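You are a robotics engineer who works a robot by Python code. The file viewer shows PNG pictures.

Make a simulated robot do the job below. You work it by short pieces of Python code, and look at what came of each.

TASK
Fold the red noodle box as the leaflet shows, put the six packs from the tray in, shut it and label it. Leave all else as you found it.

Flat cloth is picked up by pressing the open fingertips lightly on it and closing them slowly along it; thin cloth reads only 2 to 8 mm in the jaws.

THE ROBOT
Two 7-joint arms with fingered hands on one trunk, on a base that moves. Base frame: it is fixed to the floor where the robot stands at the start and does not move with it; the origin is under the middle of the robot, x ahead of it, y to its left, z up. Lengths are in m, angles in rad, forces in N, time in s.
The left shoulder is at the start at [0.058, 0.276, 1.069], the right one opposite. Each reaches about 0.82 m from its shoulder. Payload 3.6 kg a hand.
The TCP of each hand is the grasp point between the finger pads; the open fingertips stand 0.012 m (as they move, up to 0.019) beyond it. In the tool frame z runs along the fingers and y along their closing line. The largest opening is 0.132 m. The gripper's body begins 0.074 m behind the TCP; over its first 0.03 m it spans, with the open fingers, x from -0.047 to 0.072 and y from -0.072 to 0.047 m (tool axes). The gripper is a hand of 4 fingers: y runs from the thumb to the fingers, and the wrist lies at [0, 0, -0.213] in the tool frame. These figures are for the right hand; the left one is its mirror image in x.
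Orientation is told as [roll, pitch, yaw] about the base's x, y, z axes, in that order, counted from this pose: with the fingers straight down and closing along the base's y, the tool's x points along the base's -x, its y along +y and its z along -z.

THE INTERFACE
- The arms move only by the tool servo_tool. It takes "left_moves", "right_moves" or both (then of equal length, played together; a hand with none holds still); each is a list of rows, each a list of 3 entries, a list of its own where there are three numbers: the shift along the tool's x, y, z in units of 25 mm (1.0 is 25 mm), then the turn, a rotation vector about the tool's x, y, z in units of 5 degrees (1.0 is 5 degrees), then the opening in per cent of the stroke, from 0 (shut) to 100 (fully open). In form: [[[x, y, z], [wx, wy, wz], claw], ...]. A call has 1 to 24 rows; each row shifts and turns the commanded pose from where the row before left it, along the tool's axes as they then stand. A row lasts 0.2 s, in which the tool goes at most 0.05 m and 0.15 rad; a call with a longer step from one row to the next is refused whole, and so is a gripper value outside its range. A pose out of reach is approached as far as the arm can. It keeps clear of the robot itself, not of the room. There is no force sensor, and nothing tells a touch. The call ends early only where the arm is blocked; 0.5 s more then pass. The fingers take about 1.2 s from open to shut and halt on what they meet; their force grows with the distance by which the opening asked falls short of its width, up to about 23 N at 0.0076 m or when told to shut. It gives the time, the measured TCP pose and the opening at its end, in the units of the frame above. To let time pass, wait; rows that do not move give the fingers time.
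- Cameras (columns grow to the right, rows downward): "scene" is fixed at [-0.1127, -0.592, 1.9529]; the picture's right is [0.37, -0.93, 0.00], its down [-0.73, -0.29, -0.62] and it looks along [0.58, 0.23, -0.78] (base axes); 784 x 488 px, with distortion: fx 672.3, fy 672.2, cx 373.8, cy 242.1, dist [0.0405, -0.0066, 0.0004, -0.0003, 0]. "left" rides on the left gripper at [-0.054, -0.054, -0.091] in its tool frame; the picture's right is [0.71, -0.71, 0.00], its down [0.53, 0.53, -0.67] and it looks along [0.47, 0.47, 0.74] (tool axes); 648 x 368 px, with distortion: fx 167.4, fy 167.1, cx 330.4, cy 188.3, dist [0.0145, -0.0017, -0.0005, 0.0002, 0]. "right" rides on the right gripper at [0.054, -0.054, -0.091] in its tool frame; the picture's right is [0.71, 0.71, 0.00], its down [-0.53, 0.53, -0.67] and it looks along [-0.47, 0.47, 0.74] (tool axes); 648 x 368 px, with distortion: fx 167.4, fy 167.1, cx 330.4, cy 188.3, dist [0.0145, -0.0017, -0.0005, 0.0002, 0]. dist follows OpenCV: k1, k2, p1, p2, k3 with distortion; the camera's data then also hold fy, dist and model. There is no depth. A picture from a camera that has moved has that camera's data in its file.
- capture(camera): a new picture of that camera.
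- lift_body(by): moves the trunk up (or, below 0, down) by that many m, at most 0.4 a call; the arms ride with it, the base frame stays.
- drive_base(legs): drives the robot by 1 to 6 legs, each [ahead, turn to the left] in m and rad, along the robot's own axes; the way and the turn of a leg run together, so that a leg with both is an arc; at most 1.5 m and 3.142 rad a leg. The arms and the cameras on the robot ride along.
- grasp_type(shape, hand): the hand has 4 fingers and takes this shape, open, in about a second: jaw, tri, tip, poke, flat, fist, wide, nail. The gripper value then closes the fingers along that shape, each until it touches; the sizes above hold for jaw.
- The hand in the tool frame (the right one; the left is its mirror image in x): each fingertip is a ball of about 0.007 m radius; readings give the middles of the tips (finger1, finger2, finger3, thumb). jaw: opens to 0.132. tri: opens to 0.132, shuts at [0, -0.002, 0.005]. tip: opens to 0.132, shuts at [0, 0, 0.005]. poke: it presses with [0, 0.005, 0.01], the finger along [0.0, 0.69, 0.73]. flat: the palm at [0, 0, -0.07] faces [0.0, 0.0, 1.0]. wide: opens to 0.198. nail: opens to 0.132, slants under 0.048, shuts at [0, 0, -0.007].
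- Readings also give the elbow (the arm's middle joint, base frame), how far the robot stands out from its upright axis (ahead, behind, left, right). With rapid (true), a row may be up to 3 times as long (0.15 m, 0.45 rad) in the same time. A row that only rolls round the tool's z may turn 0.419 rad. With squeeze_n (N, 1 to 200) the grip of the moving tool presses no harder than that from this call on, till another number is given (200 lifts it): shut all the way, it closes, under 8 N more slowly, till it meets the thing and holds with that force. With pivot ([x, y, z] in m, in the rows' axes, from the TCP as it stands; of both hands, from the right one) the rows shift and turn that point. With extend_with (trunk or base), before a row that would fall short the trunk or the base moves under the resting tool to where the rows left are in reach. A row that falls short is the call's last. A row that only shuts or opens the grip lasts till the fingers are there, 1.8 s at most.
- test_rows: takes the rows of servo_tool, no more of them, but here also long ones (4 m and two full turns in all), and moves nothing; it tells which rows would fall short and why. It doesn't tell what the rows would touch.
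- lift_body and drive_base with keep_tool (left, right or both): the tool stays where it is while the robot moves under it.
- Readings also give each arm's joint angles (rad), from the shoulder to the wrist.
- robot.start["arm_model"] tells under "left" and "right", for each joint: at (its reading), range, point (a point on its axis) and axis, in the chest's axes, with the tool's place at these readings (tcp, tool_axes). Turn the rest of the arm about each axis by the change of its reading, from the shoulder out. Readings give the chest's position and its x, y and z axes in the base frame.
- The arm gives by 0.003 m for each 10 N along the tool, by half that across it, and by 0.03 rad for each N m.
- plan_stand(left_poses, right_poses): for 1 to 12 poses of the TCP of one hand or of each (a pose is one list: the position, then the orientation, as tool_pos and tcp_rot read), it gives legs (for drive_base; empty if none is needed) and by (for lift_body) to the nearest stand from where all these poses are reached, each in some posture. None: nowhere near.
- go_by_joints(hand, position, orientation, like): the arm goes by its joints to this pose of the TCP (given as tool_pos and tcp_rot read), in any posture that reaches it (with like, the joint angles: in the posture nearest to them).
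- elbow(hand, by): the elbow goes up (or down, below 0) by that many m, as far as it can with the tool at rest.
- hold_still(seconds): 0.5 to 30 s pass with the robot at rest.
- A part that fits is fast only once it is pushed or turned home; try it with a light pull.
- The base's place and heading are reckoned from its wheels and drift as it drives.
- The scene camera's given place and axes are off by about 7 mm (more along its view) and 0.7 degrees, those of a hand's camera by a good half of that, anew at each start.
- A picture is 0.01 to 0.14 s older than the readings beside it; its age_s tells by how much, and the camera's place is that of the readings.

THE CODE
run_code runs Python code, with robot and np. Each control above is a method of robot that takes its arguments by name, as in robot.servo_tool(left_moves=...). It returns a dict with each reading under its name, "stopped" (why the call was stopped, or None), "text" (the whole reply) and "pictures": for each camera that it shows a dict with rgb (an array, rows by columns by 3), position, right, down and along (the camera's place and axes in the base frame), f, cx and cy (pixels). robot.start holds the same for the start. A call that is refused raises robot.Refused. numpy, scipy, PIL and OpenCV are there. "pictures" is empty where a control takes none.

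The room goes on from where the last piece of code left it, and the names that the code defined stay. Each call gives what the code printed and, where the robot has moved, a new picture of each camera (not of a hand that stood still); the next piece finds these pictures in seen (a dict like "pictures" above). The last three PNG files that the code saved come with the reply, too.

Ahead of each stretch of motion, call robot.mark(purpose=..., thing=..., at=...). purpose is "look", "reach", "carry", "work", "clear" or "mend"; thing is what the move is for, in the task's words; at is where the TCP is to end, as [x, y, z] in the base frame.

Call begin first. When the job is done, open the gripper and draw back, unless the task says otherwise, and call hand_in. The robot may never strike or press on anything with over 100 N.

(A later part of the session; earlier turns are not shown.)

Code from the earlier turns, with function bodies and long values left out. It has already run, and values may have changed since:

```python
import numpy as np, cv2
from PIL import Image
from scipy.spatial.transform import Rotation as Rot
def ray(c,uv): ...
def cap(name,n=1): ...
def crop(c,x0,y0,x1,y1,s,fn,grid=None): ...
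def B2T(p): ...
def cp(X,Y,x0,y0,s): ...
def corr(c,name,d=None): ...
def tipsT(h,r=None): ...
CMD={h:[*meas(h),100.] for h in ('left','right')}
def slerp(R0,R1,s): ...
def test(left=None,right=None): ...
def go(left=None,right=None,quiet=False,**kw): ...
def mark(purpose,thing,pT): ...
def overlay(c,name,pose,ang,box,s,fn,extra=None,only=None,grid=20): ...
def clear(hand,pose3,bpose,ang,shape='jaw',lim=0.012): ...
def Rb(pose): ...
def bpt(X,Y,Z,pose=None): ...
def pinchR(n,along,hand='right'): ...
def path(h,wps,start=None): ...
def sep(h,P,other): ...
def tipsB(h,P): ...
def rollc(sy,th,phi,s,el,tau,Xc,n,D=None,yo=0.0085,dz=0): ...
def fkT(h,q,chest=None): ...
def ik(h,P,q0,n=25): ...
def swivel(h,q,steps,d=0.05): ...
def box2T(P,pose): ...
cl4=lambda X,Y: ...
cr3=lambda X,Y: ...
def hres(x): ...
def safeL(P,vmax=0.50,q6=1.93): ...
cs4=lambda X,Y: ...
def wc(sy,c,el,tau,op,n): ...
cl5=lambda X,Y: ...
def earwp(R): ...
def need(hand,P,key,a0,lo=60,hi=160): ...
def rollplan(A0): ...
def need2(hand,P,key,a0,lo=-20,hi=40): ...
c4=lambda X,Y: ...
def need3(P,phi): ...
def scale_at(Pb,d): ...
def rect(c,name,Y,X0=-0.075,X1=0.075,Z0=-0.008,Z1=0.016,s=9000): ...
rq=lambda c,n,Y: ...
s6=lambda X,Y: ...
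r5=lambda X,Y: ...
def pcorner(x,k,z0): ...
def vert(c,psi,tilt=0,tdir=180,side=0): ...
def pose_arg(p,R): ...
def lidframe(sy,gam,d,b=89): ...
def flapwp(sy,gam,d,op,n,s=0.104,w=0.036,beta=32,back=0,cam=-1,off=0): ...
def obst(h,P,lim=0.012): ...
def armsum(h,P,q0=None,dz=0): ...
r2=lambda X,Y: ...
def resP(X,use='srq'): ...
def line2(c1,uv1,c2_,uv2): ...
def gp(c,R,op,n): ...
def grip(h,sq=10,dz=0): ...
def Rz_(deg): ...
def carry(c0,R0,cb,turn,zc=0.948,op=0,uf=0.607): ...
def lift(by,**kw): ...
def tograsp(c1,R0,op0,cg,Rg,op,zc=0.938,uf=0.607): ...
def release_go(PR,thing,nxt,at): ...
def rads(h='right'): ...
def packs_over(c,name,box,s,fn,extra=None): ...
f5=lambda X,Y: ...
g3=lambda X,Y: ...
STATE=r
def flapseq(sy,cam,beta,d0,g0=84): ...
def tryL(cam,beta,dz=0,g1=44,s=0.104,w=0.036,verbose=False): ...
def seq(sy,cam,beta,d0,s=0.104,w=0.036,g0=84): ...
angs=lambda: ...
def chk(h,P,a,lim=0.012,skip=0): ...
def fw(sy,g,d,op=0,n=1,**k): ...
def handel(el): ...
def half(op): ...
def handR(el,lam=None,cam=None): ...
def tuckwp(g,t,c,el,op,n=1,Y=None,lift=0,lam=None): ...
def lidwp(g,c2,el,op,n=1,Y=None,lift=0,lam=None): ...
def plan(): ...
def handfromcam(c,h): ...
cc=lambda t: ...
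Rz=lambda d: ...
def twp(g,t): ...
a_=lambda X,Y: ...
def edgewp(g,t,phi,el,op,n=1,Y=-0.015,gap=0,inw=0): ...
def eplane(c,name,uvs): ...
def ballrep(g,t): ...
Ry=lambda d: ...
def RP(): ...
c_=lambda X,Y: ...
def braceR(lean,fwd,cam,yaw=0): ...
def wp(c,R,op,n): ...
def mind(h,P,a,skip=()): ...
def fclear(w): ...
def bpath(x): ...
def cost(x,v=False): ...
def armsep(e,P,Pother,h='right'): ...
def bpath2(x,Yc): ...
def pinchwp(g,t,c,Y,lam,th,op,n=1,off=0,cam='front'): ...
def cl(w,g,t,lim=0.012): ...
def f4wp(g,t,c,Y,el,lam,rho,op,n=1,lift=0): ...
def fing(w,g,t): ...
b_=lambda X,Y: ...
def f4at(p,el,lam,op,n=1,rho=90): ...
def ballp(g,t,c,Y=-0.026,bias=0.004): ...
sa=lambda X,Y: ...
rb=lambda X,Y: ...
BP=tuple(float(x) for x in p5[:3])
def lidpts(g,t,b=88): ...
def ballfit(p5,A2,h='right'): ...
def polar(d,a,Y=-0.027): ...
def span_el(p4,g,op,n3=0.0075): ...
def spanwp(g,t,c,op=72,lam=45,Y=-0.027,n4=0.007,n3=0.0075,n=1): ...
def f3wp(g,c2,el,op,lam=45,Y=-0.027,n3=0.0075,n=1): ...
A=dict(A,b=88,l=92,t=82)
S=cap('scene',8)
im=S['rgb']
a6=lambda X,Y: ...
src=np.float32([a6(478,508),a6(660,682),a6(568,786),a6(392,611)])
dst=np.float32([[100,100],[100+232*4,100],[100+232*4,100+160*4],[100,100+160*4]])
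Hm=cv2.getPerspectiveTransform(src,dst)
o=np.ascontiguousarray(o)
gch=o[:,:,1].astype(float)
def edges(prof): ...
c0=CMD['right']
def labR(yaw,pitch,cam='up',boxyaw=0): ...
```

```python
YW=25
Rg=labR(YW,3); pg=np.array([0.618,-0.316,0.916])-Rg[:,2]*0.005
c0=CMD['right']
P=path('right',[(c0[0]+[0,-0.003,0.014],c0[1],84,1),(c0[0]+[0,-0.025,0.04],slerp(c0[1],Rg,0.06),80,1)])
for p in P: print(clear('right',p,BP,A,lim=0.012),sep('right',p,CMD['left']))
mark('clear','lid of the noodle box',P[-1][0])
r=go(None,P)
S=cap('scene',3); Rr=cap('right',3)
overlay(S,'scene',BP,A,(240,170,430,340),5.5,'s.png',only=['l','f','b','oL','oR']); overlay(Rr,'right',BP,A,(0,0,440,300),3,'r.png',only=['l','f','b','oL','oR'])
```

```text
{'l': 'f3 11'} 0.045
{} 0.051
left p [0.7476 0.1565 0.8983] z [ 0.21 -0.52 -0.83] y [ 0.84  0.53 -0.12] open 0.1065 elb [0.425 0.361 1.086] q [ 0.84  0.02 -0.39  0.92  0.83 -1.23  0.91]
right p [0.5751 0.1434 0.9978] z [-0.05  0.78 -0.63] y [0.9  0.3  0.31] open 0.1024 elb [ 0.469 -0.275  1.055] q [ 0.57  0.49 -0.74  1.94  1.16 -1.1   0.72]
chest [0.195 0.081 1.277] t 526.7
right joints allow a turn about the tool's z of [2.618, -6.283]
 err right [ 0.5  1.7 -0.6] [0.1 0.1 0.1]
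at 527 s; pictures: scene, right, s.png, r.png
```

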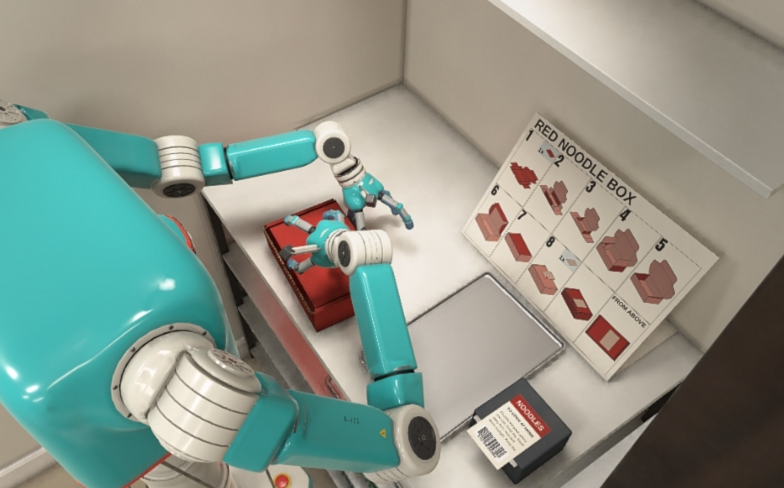

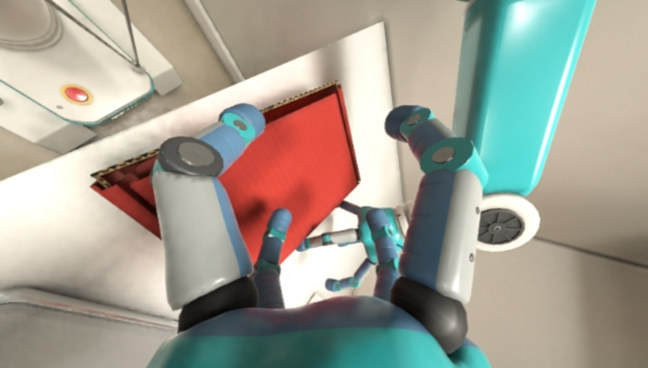

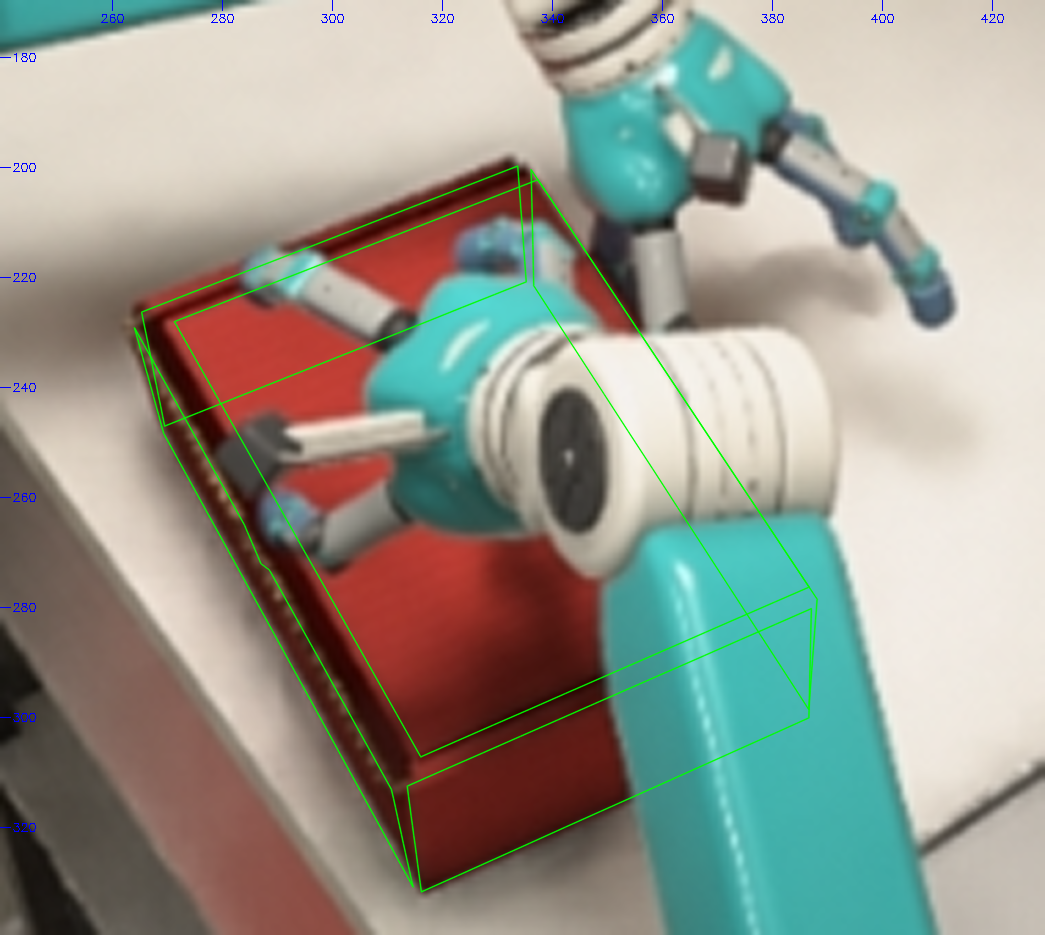

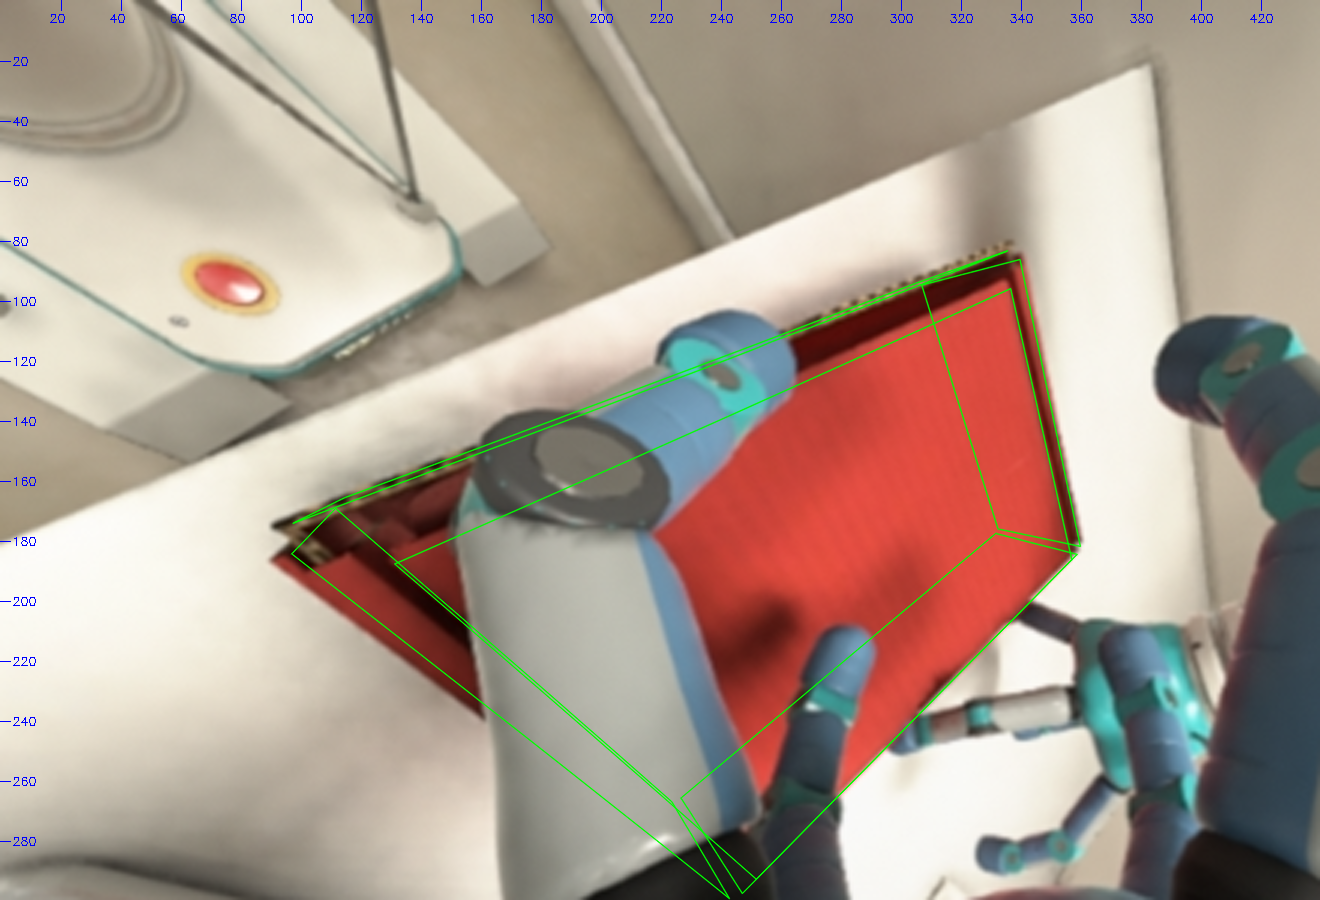

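```python
def pressR(el):
    e=np.radians(el); return pinchR([0,-1,0],[np.cos(e),0,-np.sin(e)],'left')
def presswp(X,Y,z,el=70,op=40,n=1):
    """left hand: middle of the front pair of tips at (X,Y,z) in the box frame"""
    e=np.radians(el); f=np.array([-np.sin(e),0,-np.cos(e)]); R=pressR(el)
    return (bpt(*(np.array([X,Y,z])-f*half(op)))-R[:,2]*0.005,R,float(op),n)
wl=presswp(0.06,-0.01,0.155); print(tipsB('left',wl).round(3))
cl0=CMD['left']; print(np.degrees(np.linalg.norm(Rot.from_matrix(wl[1]@cl0[1].T).as_rotvec())))
back=Rb(BP)@np.array([1,0,0.])
PL=path('left',[(cl0[0]+back*0.018+[0,0,0.008],cl0[1],78,2),(cl0[0]+back*0.022+[0,0,0.06],slerp(cl0[1],wl[1],0.15),70,3),(cl0[0]+back*0.0+[0,0,0.095],slerp(cl0[1],wl[1],0.45),58,3),(wl[0],wl[1],40,5)])
armsum('left',PL)
c0=CMD['right']; pre=pg-Rg[:,2]*0.055+[0,0,0.008]
PR=path('right',[(np.array([0.565,-0.13,1.005]),slerp(c0[1],Rg,0.55),55,9),(np.array([0.555,-0.29,0.96]),slerp(c0[1],Rg,0.9),38,5),(pre,Rg,32,2)])
armsum('right',PR)
for i in range(max(len(PL),len(PR))):
    pl=PL[min(i,len(PL)-1)]; pr=PR[min(i,len(PR)-1)]
    print(i,clear('left',pl,BP,A,lim=0.015),clear('right',pr,BP,A,lim=0.015),obst('right',pr,0.03),sep('right',pr,pl))
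PL2=path('left',[presswp(0.04,-0.02,0.078,n=3),presswp(-0.04,-0.02,0.078,n=3)],start=PL[-1]); armsum('left',PL+PL2)
test(PL+PL2,PR)
```

```text
[[ 0.104 -0.034  0.171]
 [ 0.104  0.014  0.171]
 [ 0.06   0.014  0.155]
 [ 0.06  -0.034  0.155]]
29.428817350365158
left 13 q min [ 0.9  -0.   -0.67  0.75  0.44 -1.78  0.86] max [ 0.98  0.06 -0.37  1.46  0.86 -1.19  1.51] elbow v 0.349 0.364 cab 0.855 end [ 0.93  0.03 -0.67  1.46  0.44 -1.78  1.51] [0.44 0.35 1.1 ]
right 16 q min [-0.65  0.44 -0.67  1.72  1.19 -1.03  0.33] max [ 0.45  0.77  0.32  2.16  2.44 -0.66  0.73] elbow v -0.412 -0.308 cab 0.185 end [-0.6   0.44  0.32  1.72  2.44 -0.72  0.43] [ 0.11 -0.35  1.04]
0 {'b': 'f4 10', 'l': 'f4 10'} {} {} 0.062
1 {} {} {} 0.082
2 {} {} {} 0.105
3 {} {} {} 0.133
4 {} {} {} 0.16
5 {} {} {} 0.181
6 {} {} {} 0.197
7 {} {} {} 0.217
8 {} {} {} 0.232
9 {} {} {} 0.255
10 {} {} {} 0.273
11 {} {} {} 0.29
12 {} {} {} 0.309
13 {} {} {} 0.341
14 {} {} {'label': 'f2 26'} 0.37
15 {} {} {'label': 'f2 25'} 0.399
left 19 q min [ 0.62 -0.   -0.86  0.75  0.3  -1.79  0.86] max [ 0.98  0.09 -0.37  1.78  0.86 -1.19  1.64] elbow v 0.349 0.38 cab 0.855 end [ 0.62  0.09 -0.86  1.78  0.3  -1.79  1.64] [0.37 0.38 1.03]
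left 19 left hand would fall short: row 17, 18, 19 (row 17: the arm would meet the other arm; short by 0.005 m and 0.0 rad; the last pose is in reach with the trunk moved by -0.05 m; with extend_with the robot looks for a place from which the rows are in reach)
left 
right 16 every row is in reach
right
at 527 s; pictures: scene
```

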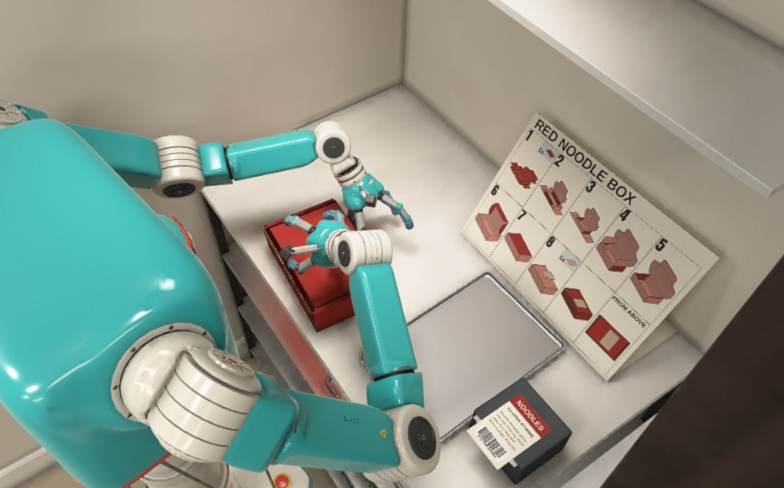

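```python
mark('reach','label',PR[-1][0])
r=go(PL,PR)
S=cap('scene',4); Rr=cap('right',4); L=cap('left',3)
LAB=np.array([[0.723,-0.2785,0.916],[0.722,-0.353,0.916],[0.6087,-0.3535,0.916],[0.6083,-0.278,0.916]])
overlay(Rr,'right',BP,A,(180,20,480,260),4,'r.png',extra=np.vstack([LAB,tipsT('right')]),only=['none'])
overlay(S,'scene',BP,A,(240,170,430,340),5.5,'s.png',only=['l','f','b','oL','oR'])
overlay(S,'scene',BP,A,(420,360,600,488),6,'b.png',only=['none'],extra=np.vstack([LAB,tipsT('right')]))
```

```text
left p [0.6885 0.1445 1.0105] z [ 0.34 -0.04 -0.94] y [0.74 0.63 0.24] open 0.0526 elb [0.438 0.357 1.104] q [ 0.92  0.04 -0.67  1.48  0.45 -1.78  1.52]
right p [ 0.5641 -0.3428  0.926 ] z [ 0.91  0.42 -0.04] y [ 0.26 -0.64 -0.72] open 0.0411 elb [ 0.113 -0.342  1.037] q [-0.6   0.41  0.34  1.72  2.4  -0.74  0.45]
chest [0.194 0.081 1.277] t 530.4
left joints allow a turn about the tool's z of [5.061, -1.047]
right joints allow a turn about the tool's z of [2.793, -3.665]
 err left [-1.7  1.4  0.4] [-0.2 -0.   0. ]
 err right [ 0.4 -1.4 -0.8] [ 0.3 -0.2 -0. ]
at 530 s; pictures: scene, right, left, r.png, s.png, b.png
```

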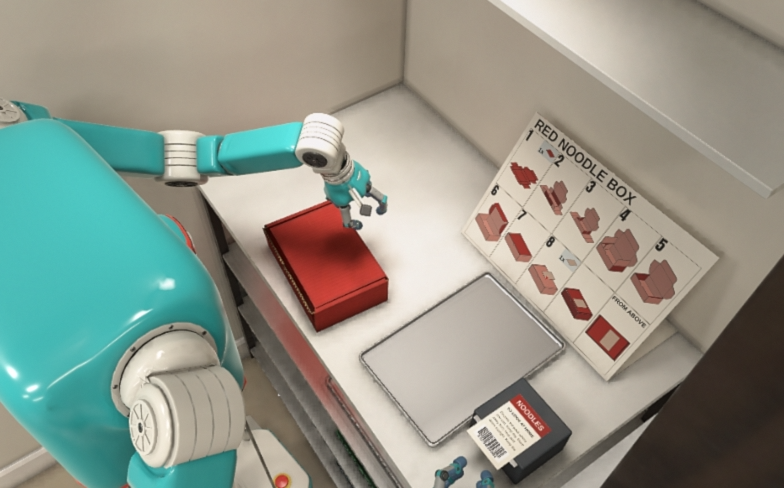

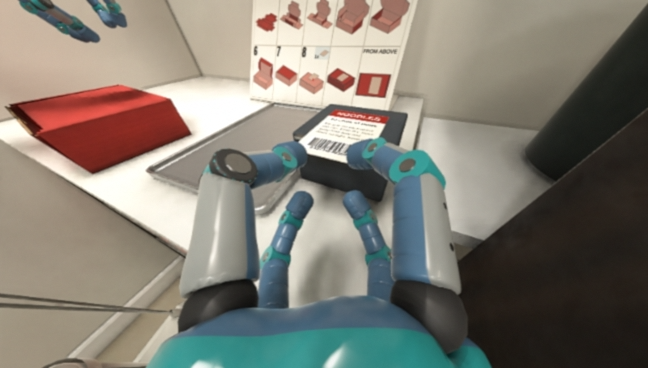

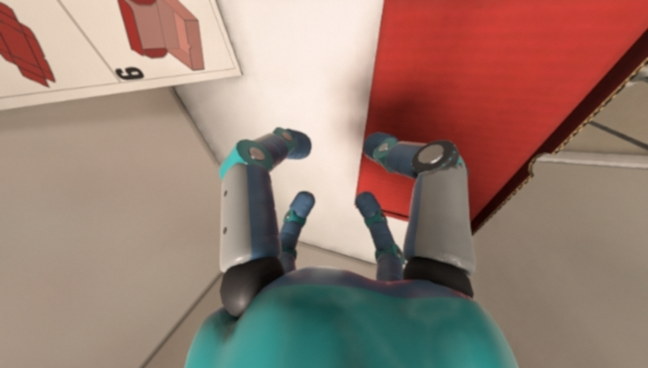

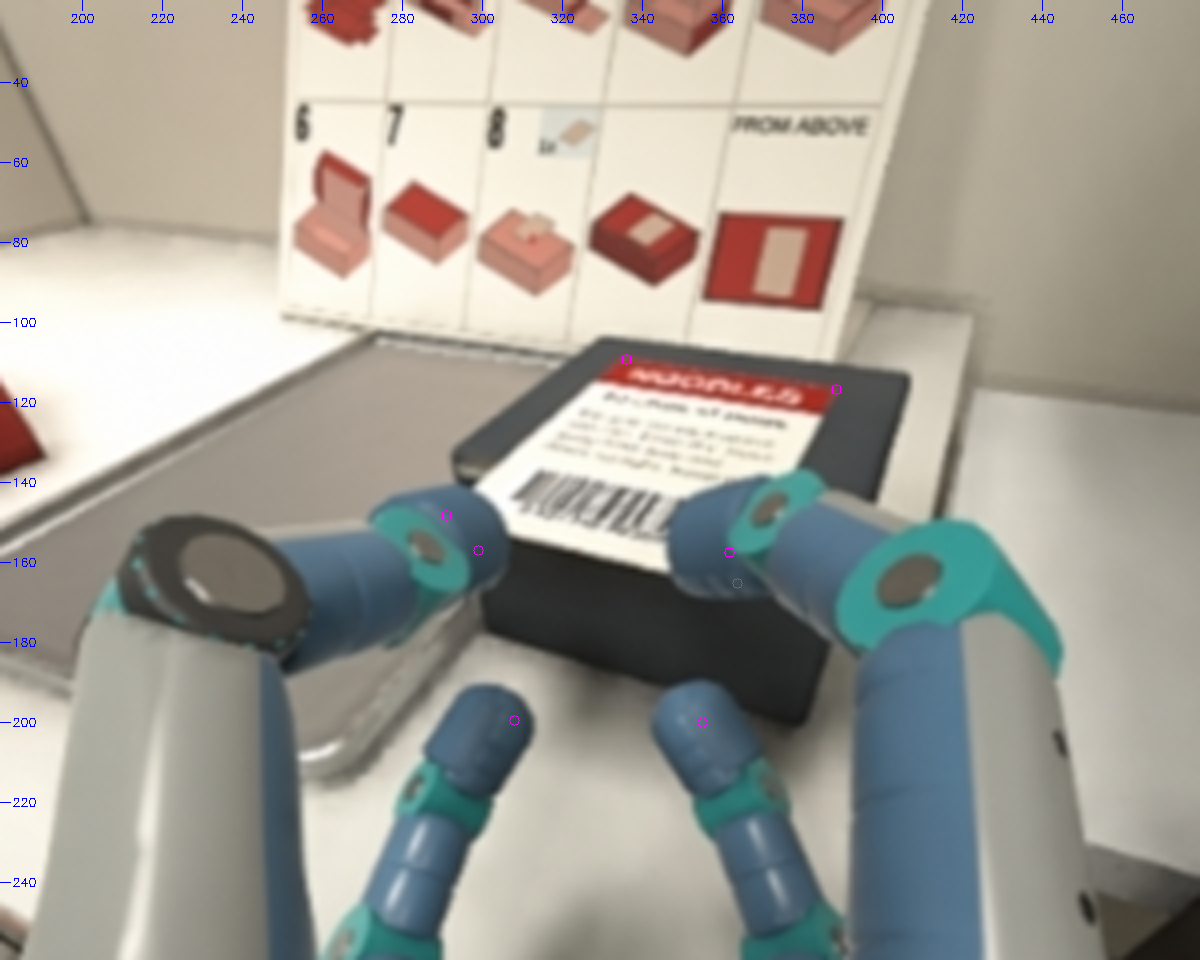

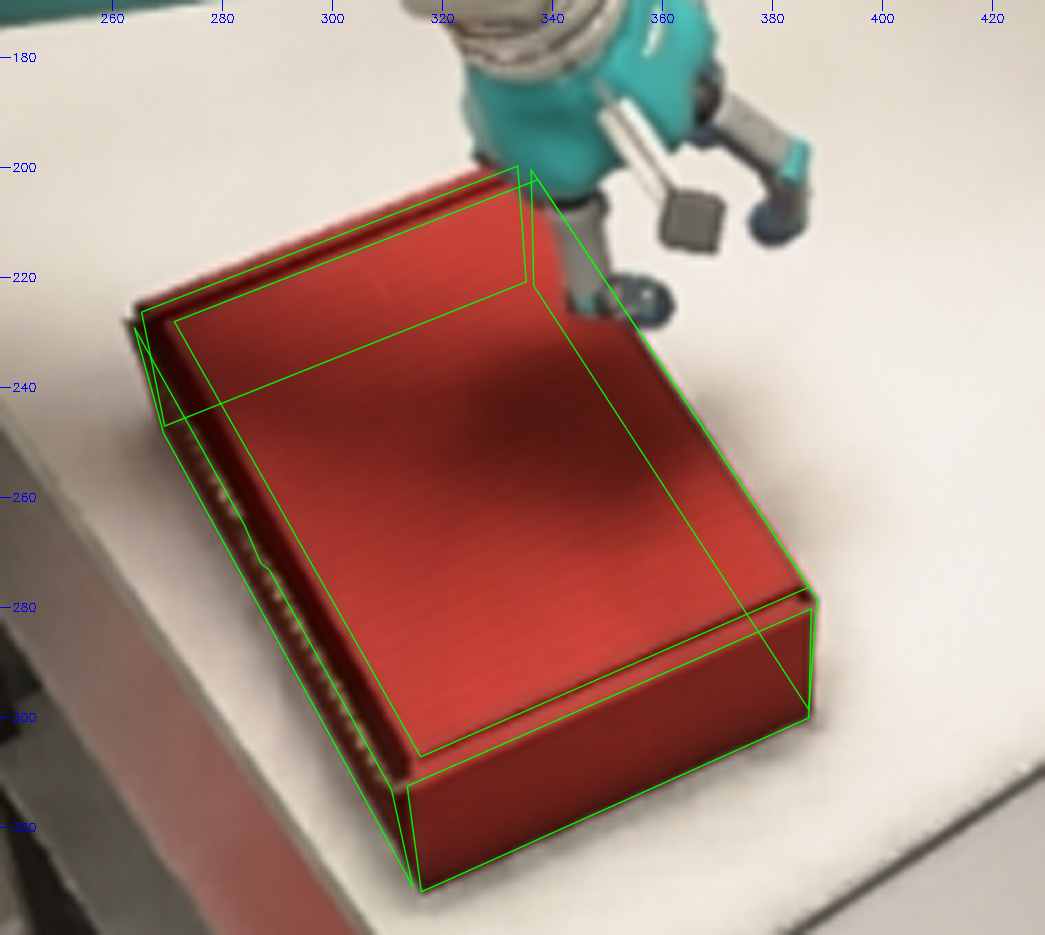

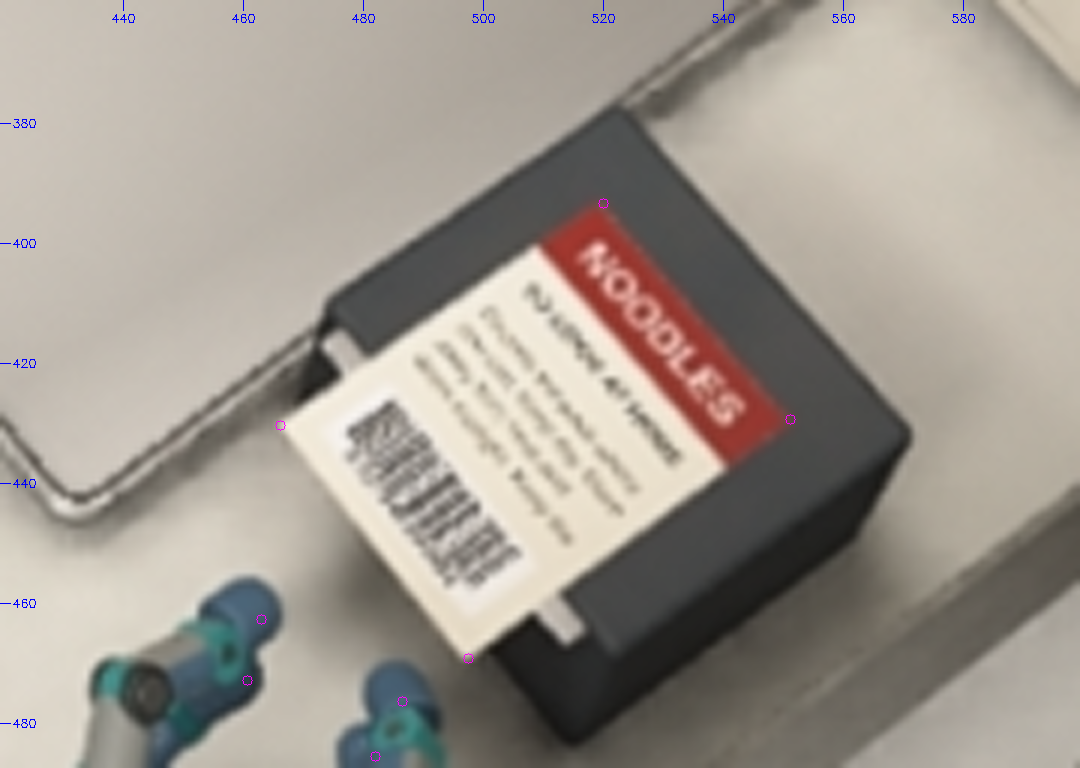

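```python
r4=lambda X,Y: cp(X,Y,180,20,4); s6=lambda X,Y: cp(X,Y,420,360,6)
def rayT(c,name,uv):
    cc=corr(c,name); return B2T(cc['position']),B2T(ray(cc,[uv])[0])
def tri2(a,b):
    (O1,d1),(O2,d2)=a,b; t=np.linalg.lstsq(np.c_[d1,-d2],O2-O1,rcond=None)[0]; p1=O1+t[0]*d1; p2=O2+t[1]*d2; return ((p1+p2)/2).round(4),round(np.linalg.norm(p1-p2),4)
for sr,ss in [((620,357),(598,203)),((833,389),(788,418)),((592,379),(538,246)),((826,415),(727,467))]:
    print(tri2(rayT(Rr,'right',r4(*sr)),rayT(S,'scene',s6(*ss))))
O1,d1=rayT(S,'scene',s6(280,426)); O2,d2=rayT(S,'scene',s6(467,658)); n=np.cross(d1,d2)
for uv in [(512,541),(665,571)]:
    O,d=rayT(Rr,'right',r4(*uv)); print('edge',(O+d*((O1-O)@n)/(d@n)).round(4))
crop(Rr,270,90,420,200,8,'a.png')
print(Rb(BP), (Rg[:,2]))
```

```text
(array([ 0.721 , -0.2775,  0.9173]), np.float64(0.0012))
(array([ 0.7219, -0.3523,  0.9157]), np.float64(0.0004))
(array([ 0.6984, -0.2776,  0.9176]), np.float64(0.002))
(array([ 0.6984, -0.354 ,  0.9171]), np.float64(0.0007))
edge [ 0.6095 -0.2961  0.9121]
edge [ 0.6088 -0.3369  0.9146]
[[ 0.9938448  0.1107814  0.       ]
 [-0.1107814  0.9938448 -0.       ]
 [-0.         0.         1.       ]] [ 0.90506572  0.42261826 -0.04743248]
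at 530 s; pictures: a.png
```

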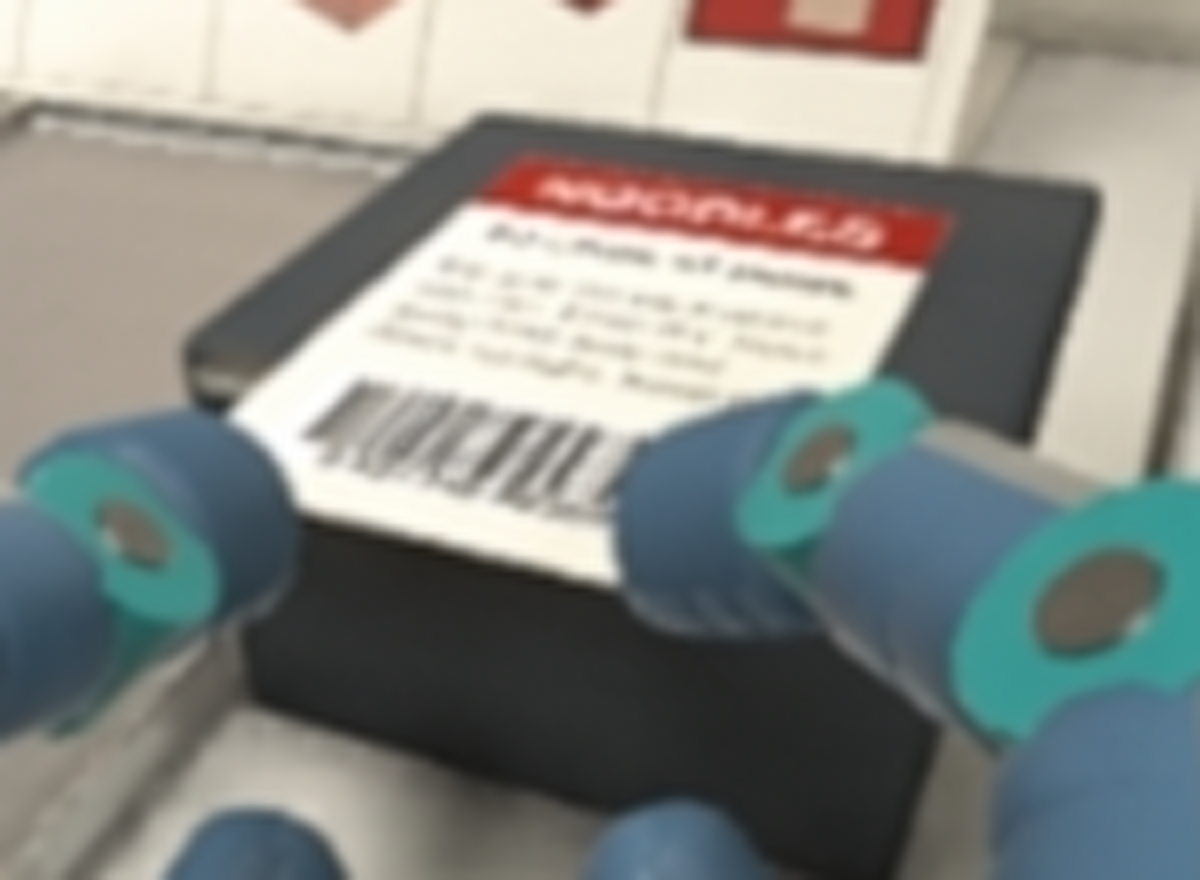

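```python
Rg=labR(YW,3); pg=np.array([0.6195,-0.3155,0.9145])-Rg[:,2]*0.005
P=path('right',[(pg-Rg[:,2]*0.03+[0,0,0.001],Rg,28,2),(pg,Rg,25,2)])
for p in P: print(obst('right',p,0.02))
mark('reach','label',pg)
r=go(None,P)
S=cap('scene',4); Rr=cap('right',4)
overlay(Rr,'right',BP,A,(230,80,440,240),6,'r.png',extra=np.vstack([LAB,tipsT('right')]),only=['none'])
overlay(S,'scene',BP,A,(420,360,600,488),6,'b.png',only=['none'],extra=np.vstack([LAB,tipsT('right')])); print(tipsT('right').round(4))
```

```text
{'label': 'f2 16'}
{'label': 'f2 11'}
{'disp': 'f2 18', 'label': 'f1 8'}
{'disp': 'f2 5', 'label': 'f1 6'}
left p [0.6886 0.1446 1.0104] z [ 0.34 -0.04 -0.94] y [0.74 0.63 0.24] open 0.0526 elb [0.438 0.357 1.104] q [ 0.92  0.04 -0.67  1.48  0.45 -1.78  1.52]
right p [ 0.6164 -0.3176  0.9152] z [ 0.91  0.42 -0.04] y [ 0.26 -0.64 -0.72] open 0.0331 elb [ 0.156 -0.343  1.018] q [-0.46  0.43  0.25  1.66  2.37 -0.64  0.46]
chest [0.194 0.081 1.276] t 531.7
right joints allow a turn about the tool's z of [2.793, -3.665]
 err right [1.5 0.  0.5] [ 0.1 -0.2 -0. ]
[[ 0.6288 -0.3297  0.9299]
 [ 0.6256 -0.3298  0.9003]
 [ 0.6127 -0.303   0.9005]
 [ 0.6154 -0.3001  0.9315]]
at 532 s; pictures: scene, right, r.png, b.png
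```

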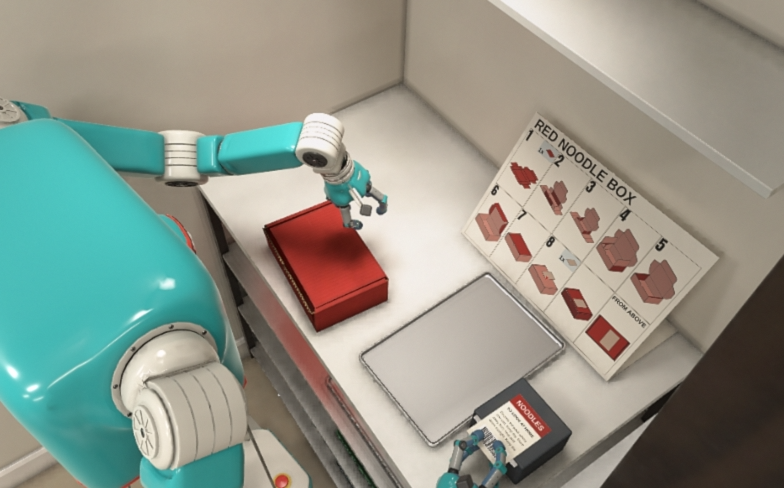

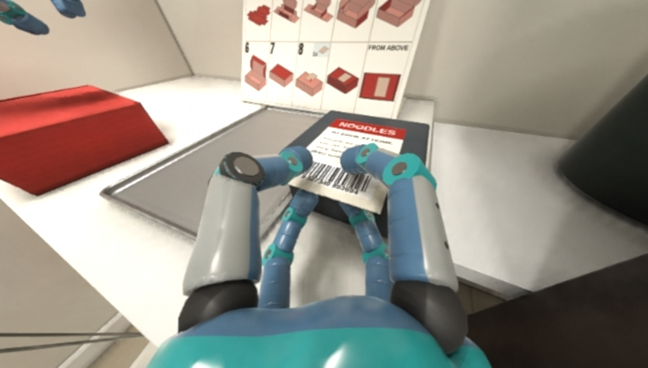

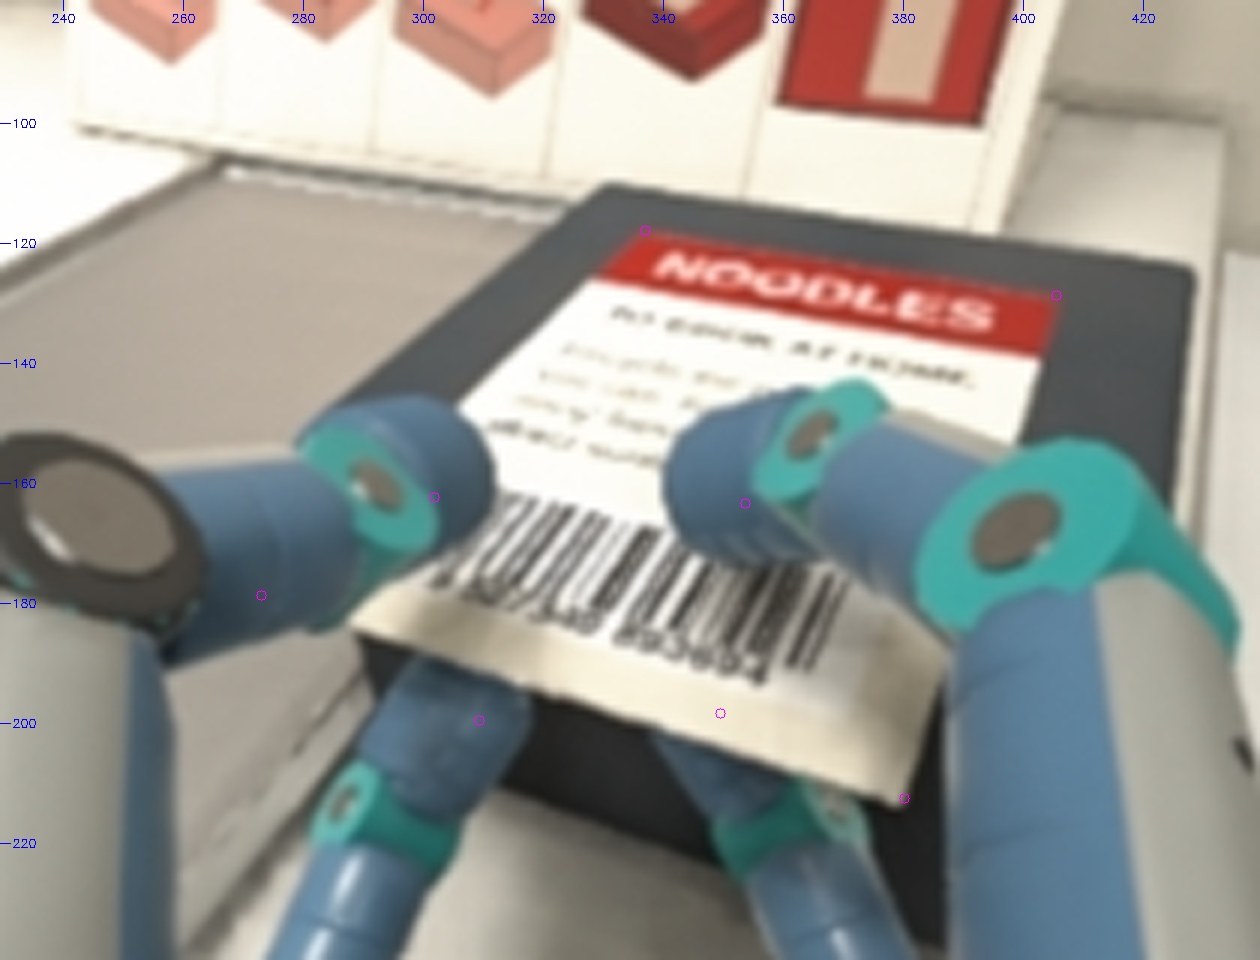

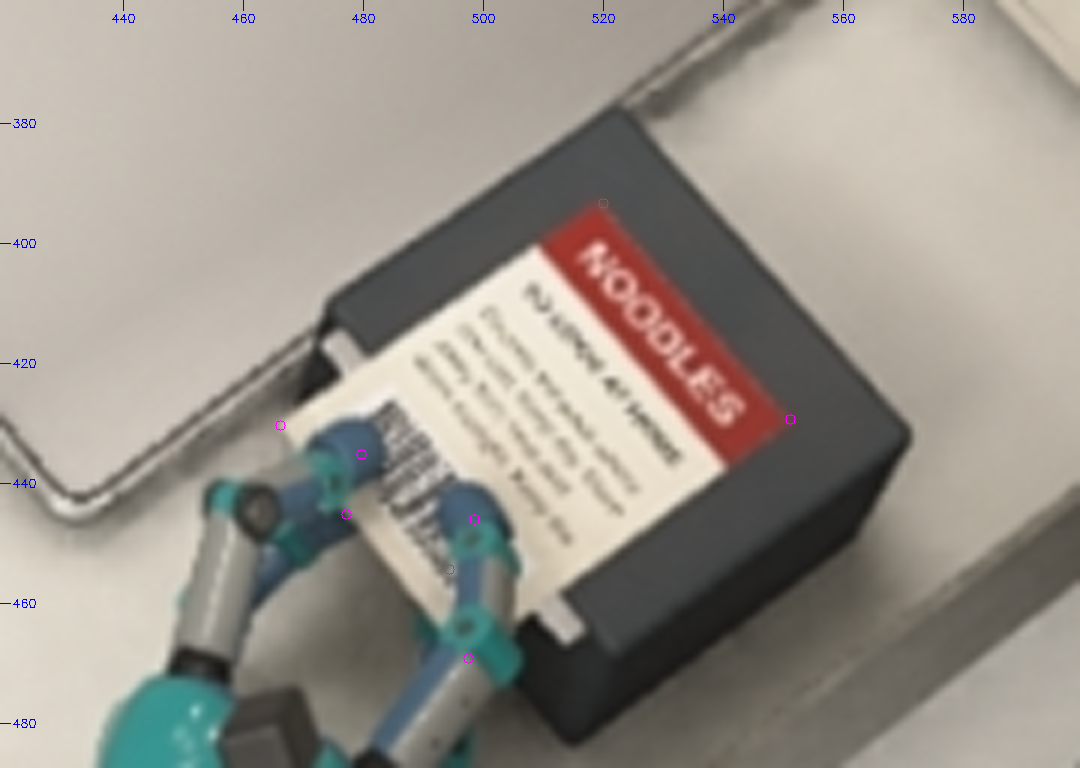

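```python
mark('reach','label',pg)
r=go(None,[(pg,Rg,0.)],squeeze_n=15)
print(STATE['right_fingertips'])
S=cap('scene',4); Rr=cap('right',4)
overlay(Rr,'right',BP,A,(230,80,440,240),6,'r.png',extra=np.vstack([LAB,tipsT('right')]),only=['none'])
overlay(S,'scene',BP,A,(420,360,600,488),6,'b.png',only=['none'],extra=np.vstack([LAB,tipsT('right')])); print(tipsT('right').round(4))
```

```text
left p [0.6887 0.1447 1.0103] z [ 0.34 -0.04 -0.94] y [0.74 0.63 0.24] open 0.0526 elb [0.438 0.357 1.104] q [ 0.92  0.04 -0.67  1.48  0.45 -1.78  1.52]
right p [ 0.6171 -0.3168  0.9153] z [ 0.91  0.42 -0.04] y [ 0.26 -0.64 -0.72] open 0.001 elb [ 0.159 -0.343  1.02 ] q [-0.46  0.43  0.25  1.66  2.37 -0.64  0.46]
chest [0.195 0.081 1.277] t 533.6
right joints allow a turn about the tool's z of [2.793, -3.665]
 err right [2.1 0.8 0.6] [-0.1 -0.3 -0. ]
[[0.0067, 0.0003, 0.0047], [0.0002, 0.0062, 0.0047], [-0.0052, 0.0, 0.0055], [0.0005, -0.0061, 0.0046]]
[[ 0.6237 -0.3193  0.9195]
 [ 0.6231 -0.3189  0.9108]
 [ 0.6204 -0.3111  0.9115]
 [ 0.6198 -0.3112  0.9198]]
at 534 s; pictures: scene, right, r.png, b.png
```

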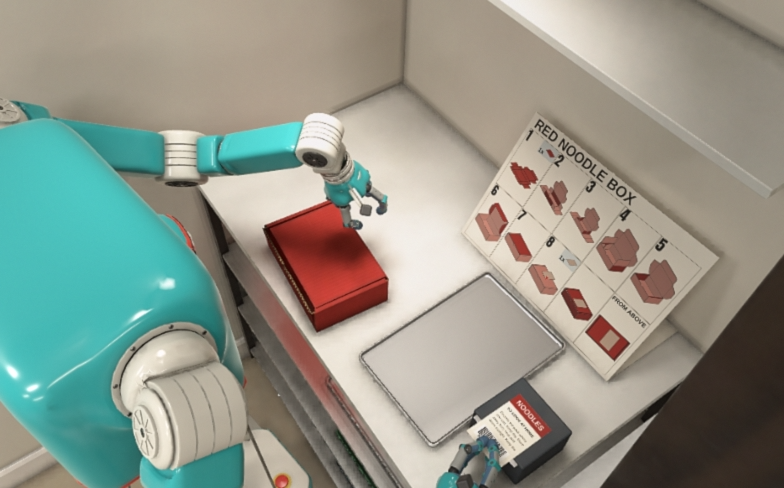

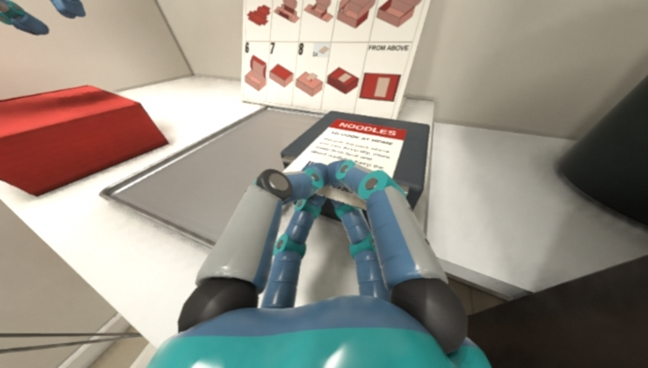

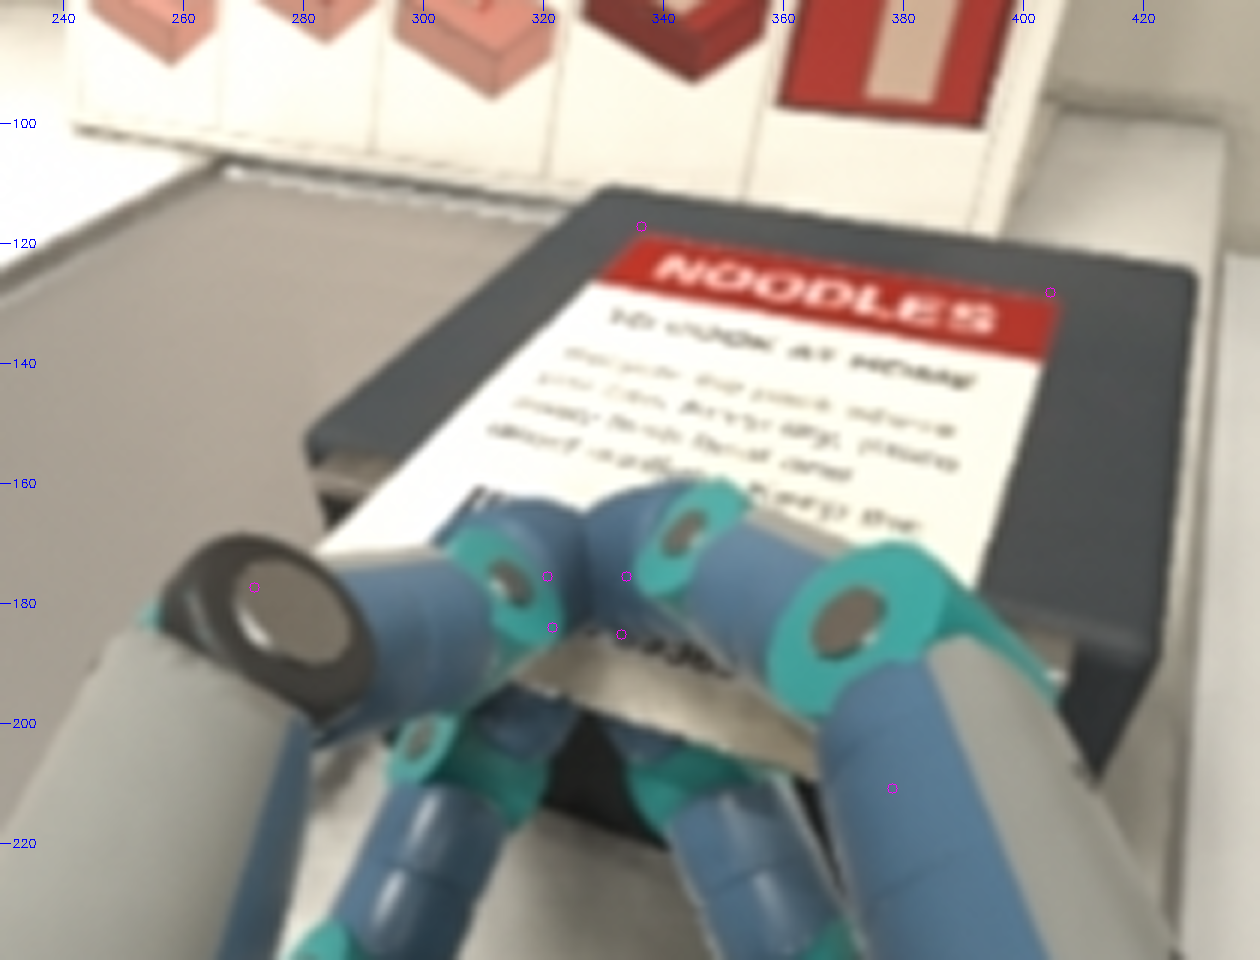

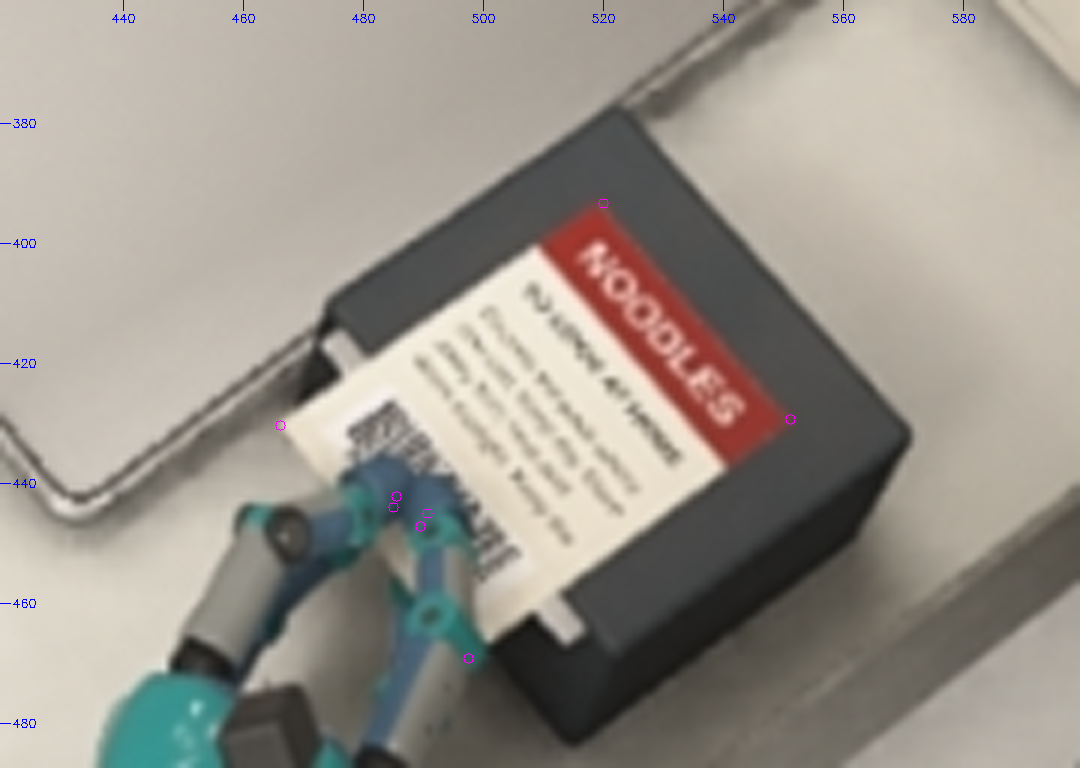

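```python
def labwp(c,pitch,byaw=0,op=0,n=1):
    R=labR(YW,pitch,'up',byaw); return (np.array(c,float)-R[:,2]*0.005,R,float(op),n)
cg=np.array([0.6195,-0.3155,0.9145])
P=path('right',[labwp(cg+[-0.004,0,0.010],6,n=2),labwp(cg+[-0.018,0,0.038],10,n=3)])
mark('carry','label',P[-1][0])
r=go(None,P)
print(STATE['right_fingertips'])
S=cap('scene',4); Rr=cap('right',4)
overlay(Rr,'right',BP,A,(230,80,440,240),6,'r.png',extra=np.vstack([LAB,tipsT('right')]),only=['none'])
overlay(S,'scene',BP,A,(420,360,600,488),6,'b.png',only=['none'],extra=np.vstack([LAB,tipsT('right')])); print(tipsT('right').round(4))
```

```text
left p [0.6885 0.1446 1.0104] z [ 0.34 -0.04 -0.94] y [0.74 0.63 0.24] open 0.0526 elb [0.438 0.357 1.104] q [ 0.92  0.04 -0.67  1.48  0.45 -1.78  1.52]
right p [ 0.597  -0.318   0.9537] z [ 0.89  0.42 -0.15] y [ 0.17 -0.64 -0.75] open 0.001 elb [ 0.13  -0.389  1.065] q [-0.61  0.62  0.2   1.9   2.33 -0.42  0.71]
chest [0.194 0.081 1.276] t 535.2
right joints allow a turn about the tool's z of [2.618, -4.014]
 err right [-0.1 -0.4  0.4] [ 0.1 -0.3 -0.1]
[[0.0067, 0.0003, 0.0047], [0.0002, 0.0062, 0.0047], [-0.0052, 0.0, 0.0055], [0.0005, -0.0061, 0.0046]]
[[ 0.604  -0.3205  0.9571]
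 [ 0.6023 -0.3201  0.9485]
 [ 0.5998 -0.3124  0.9495]
 [ 0.6002 -0.3125  0.9579]]
at 535 s; pictures: scene, right, r.png, b.png
```

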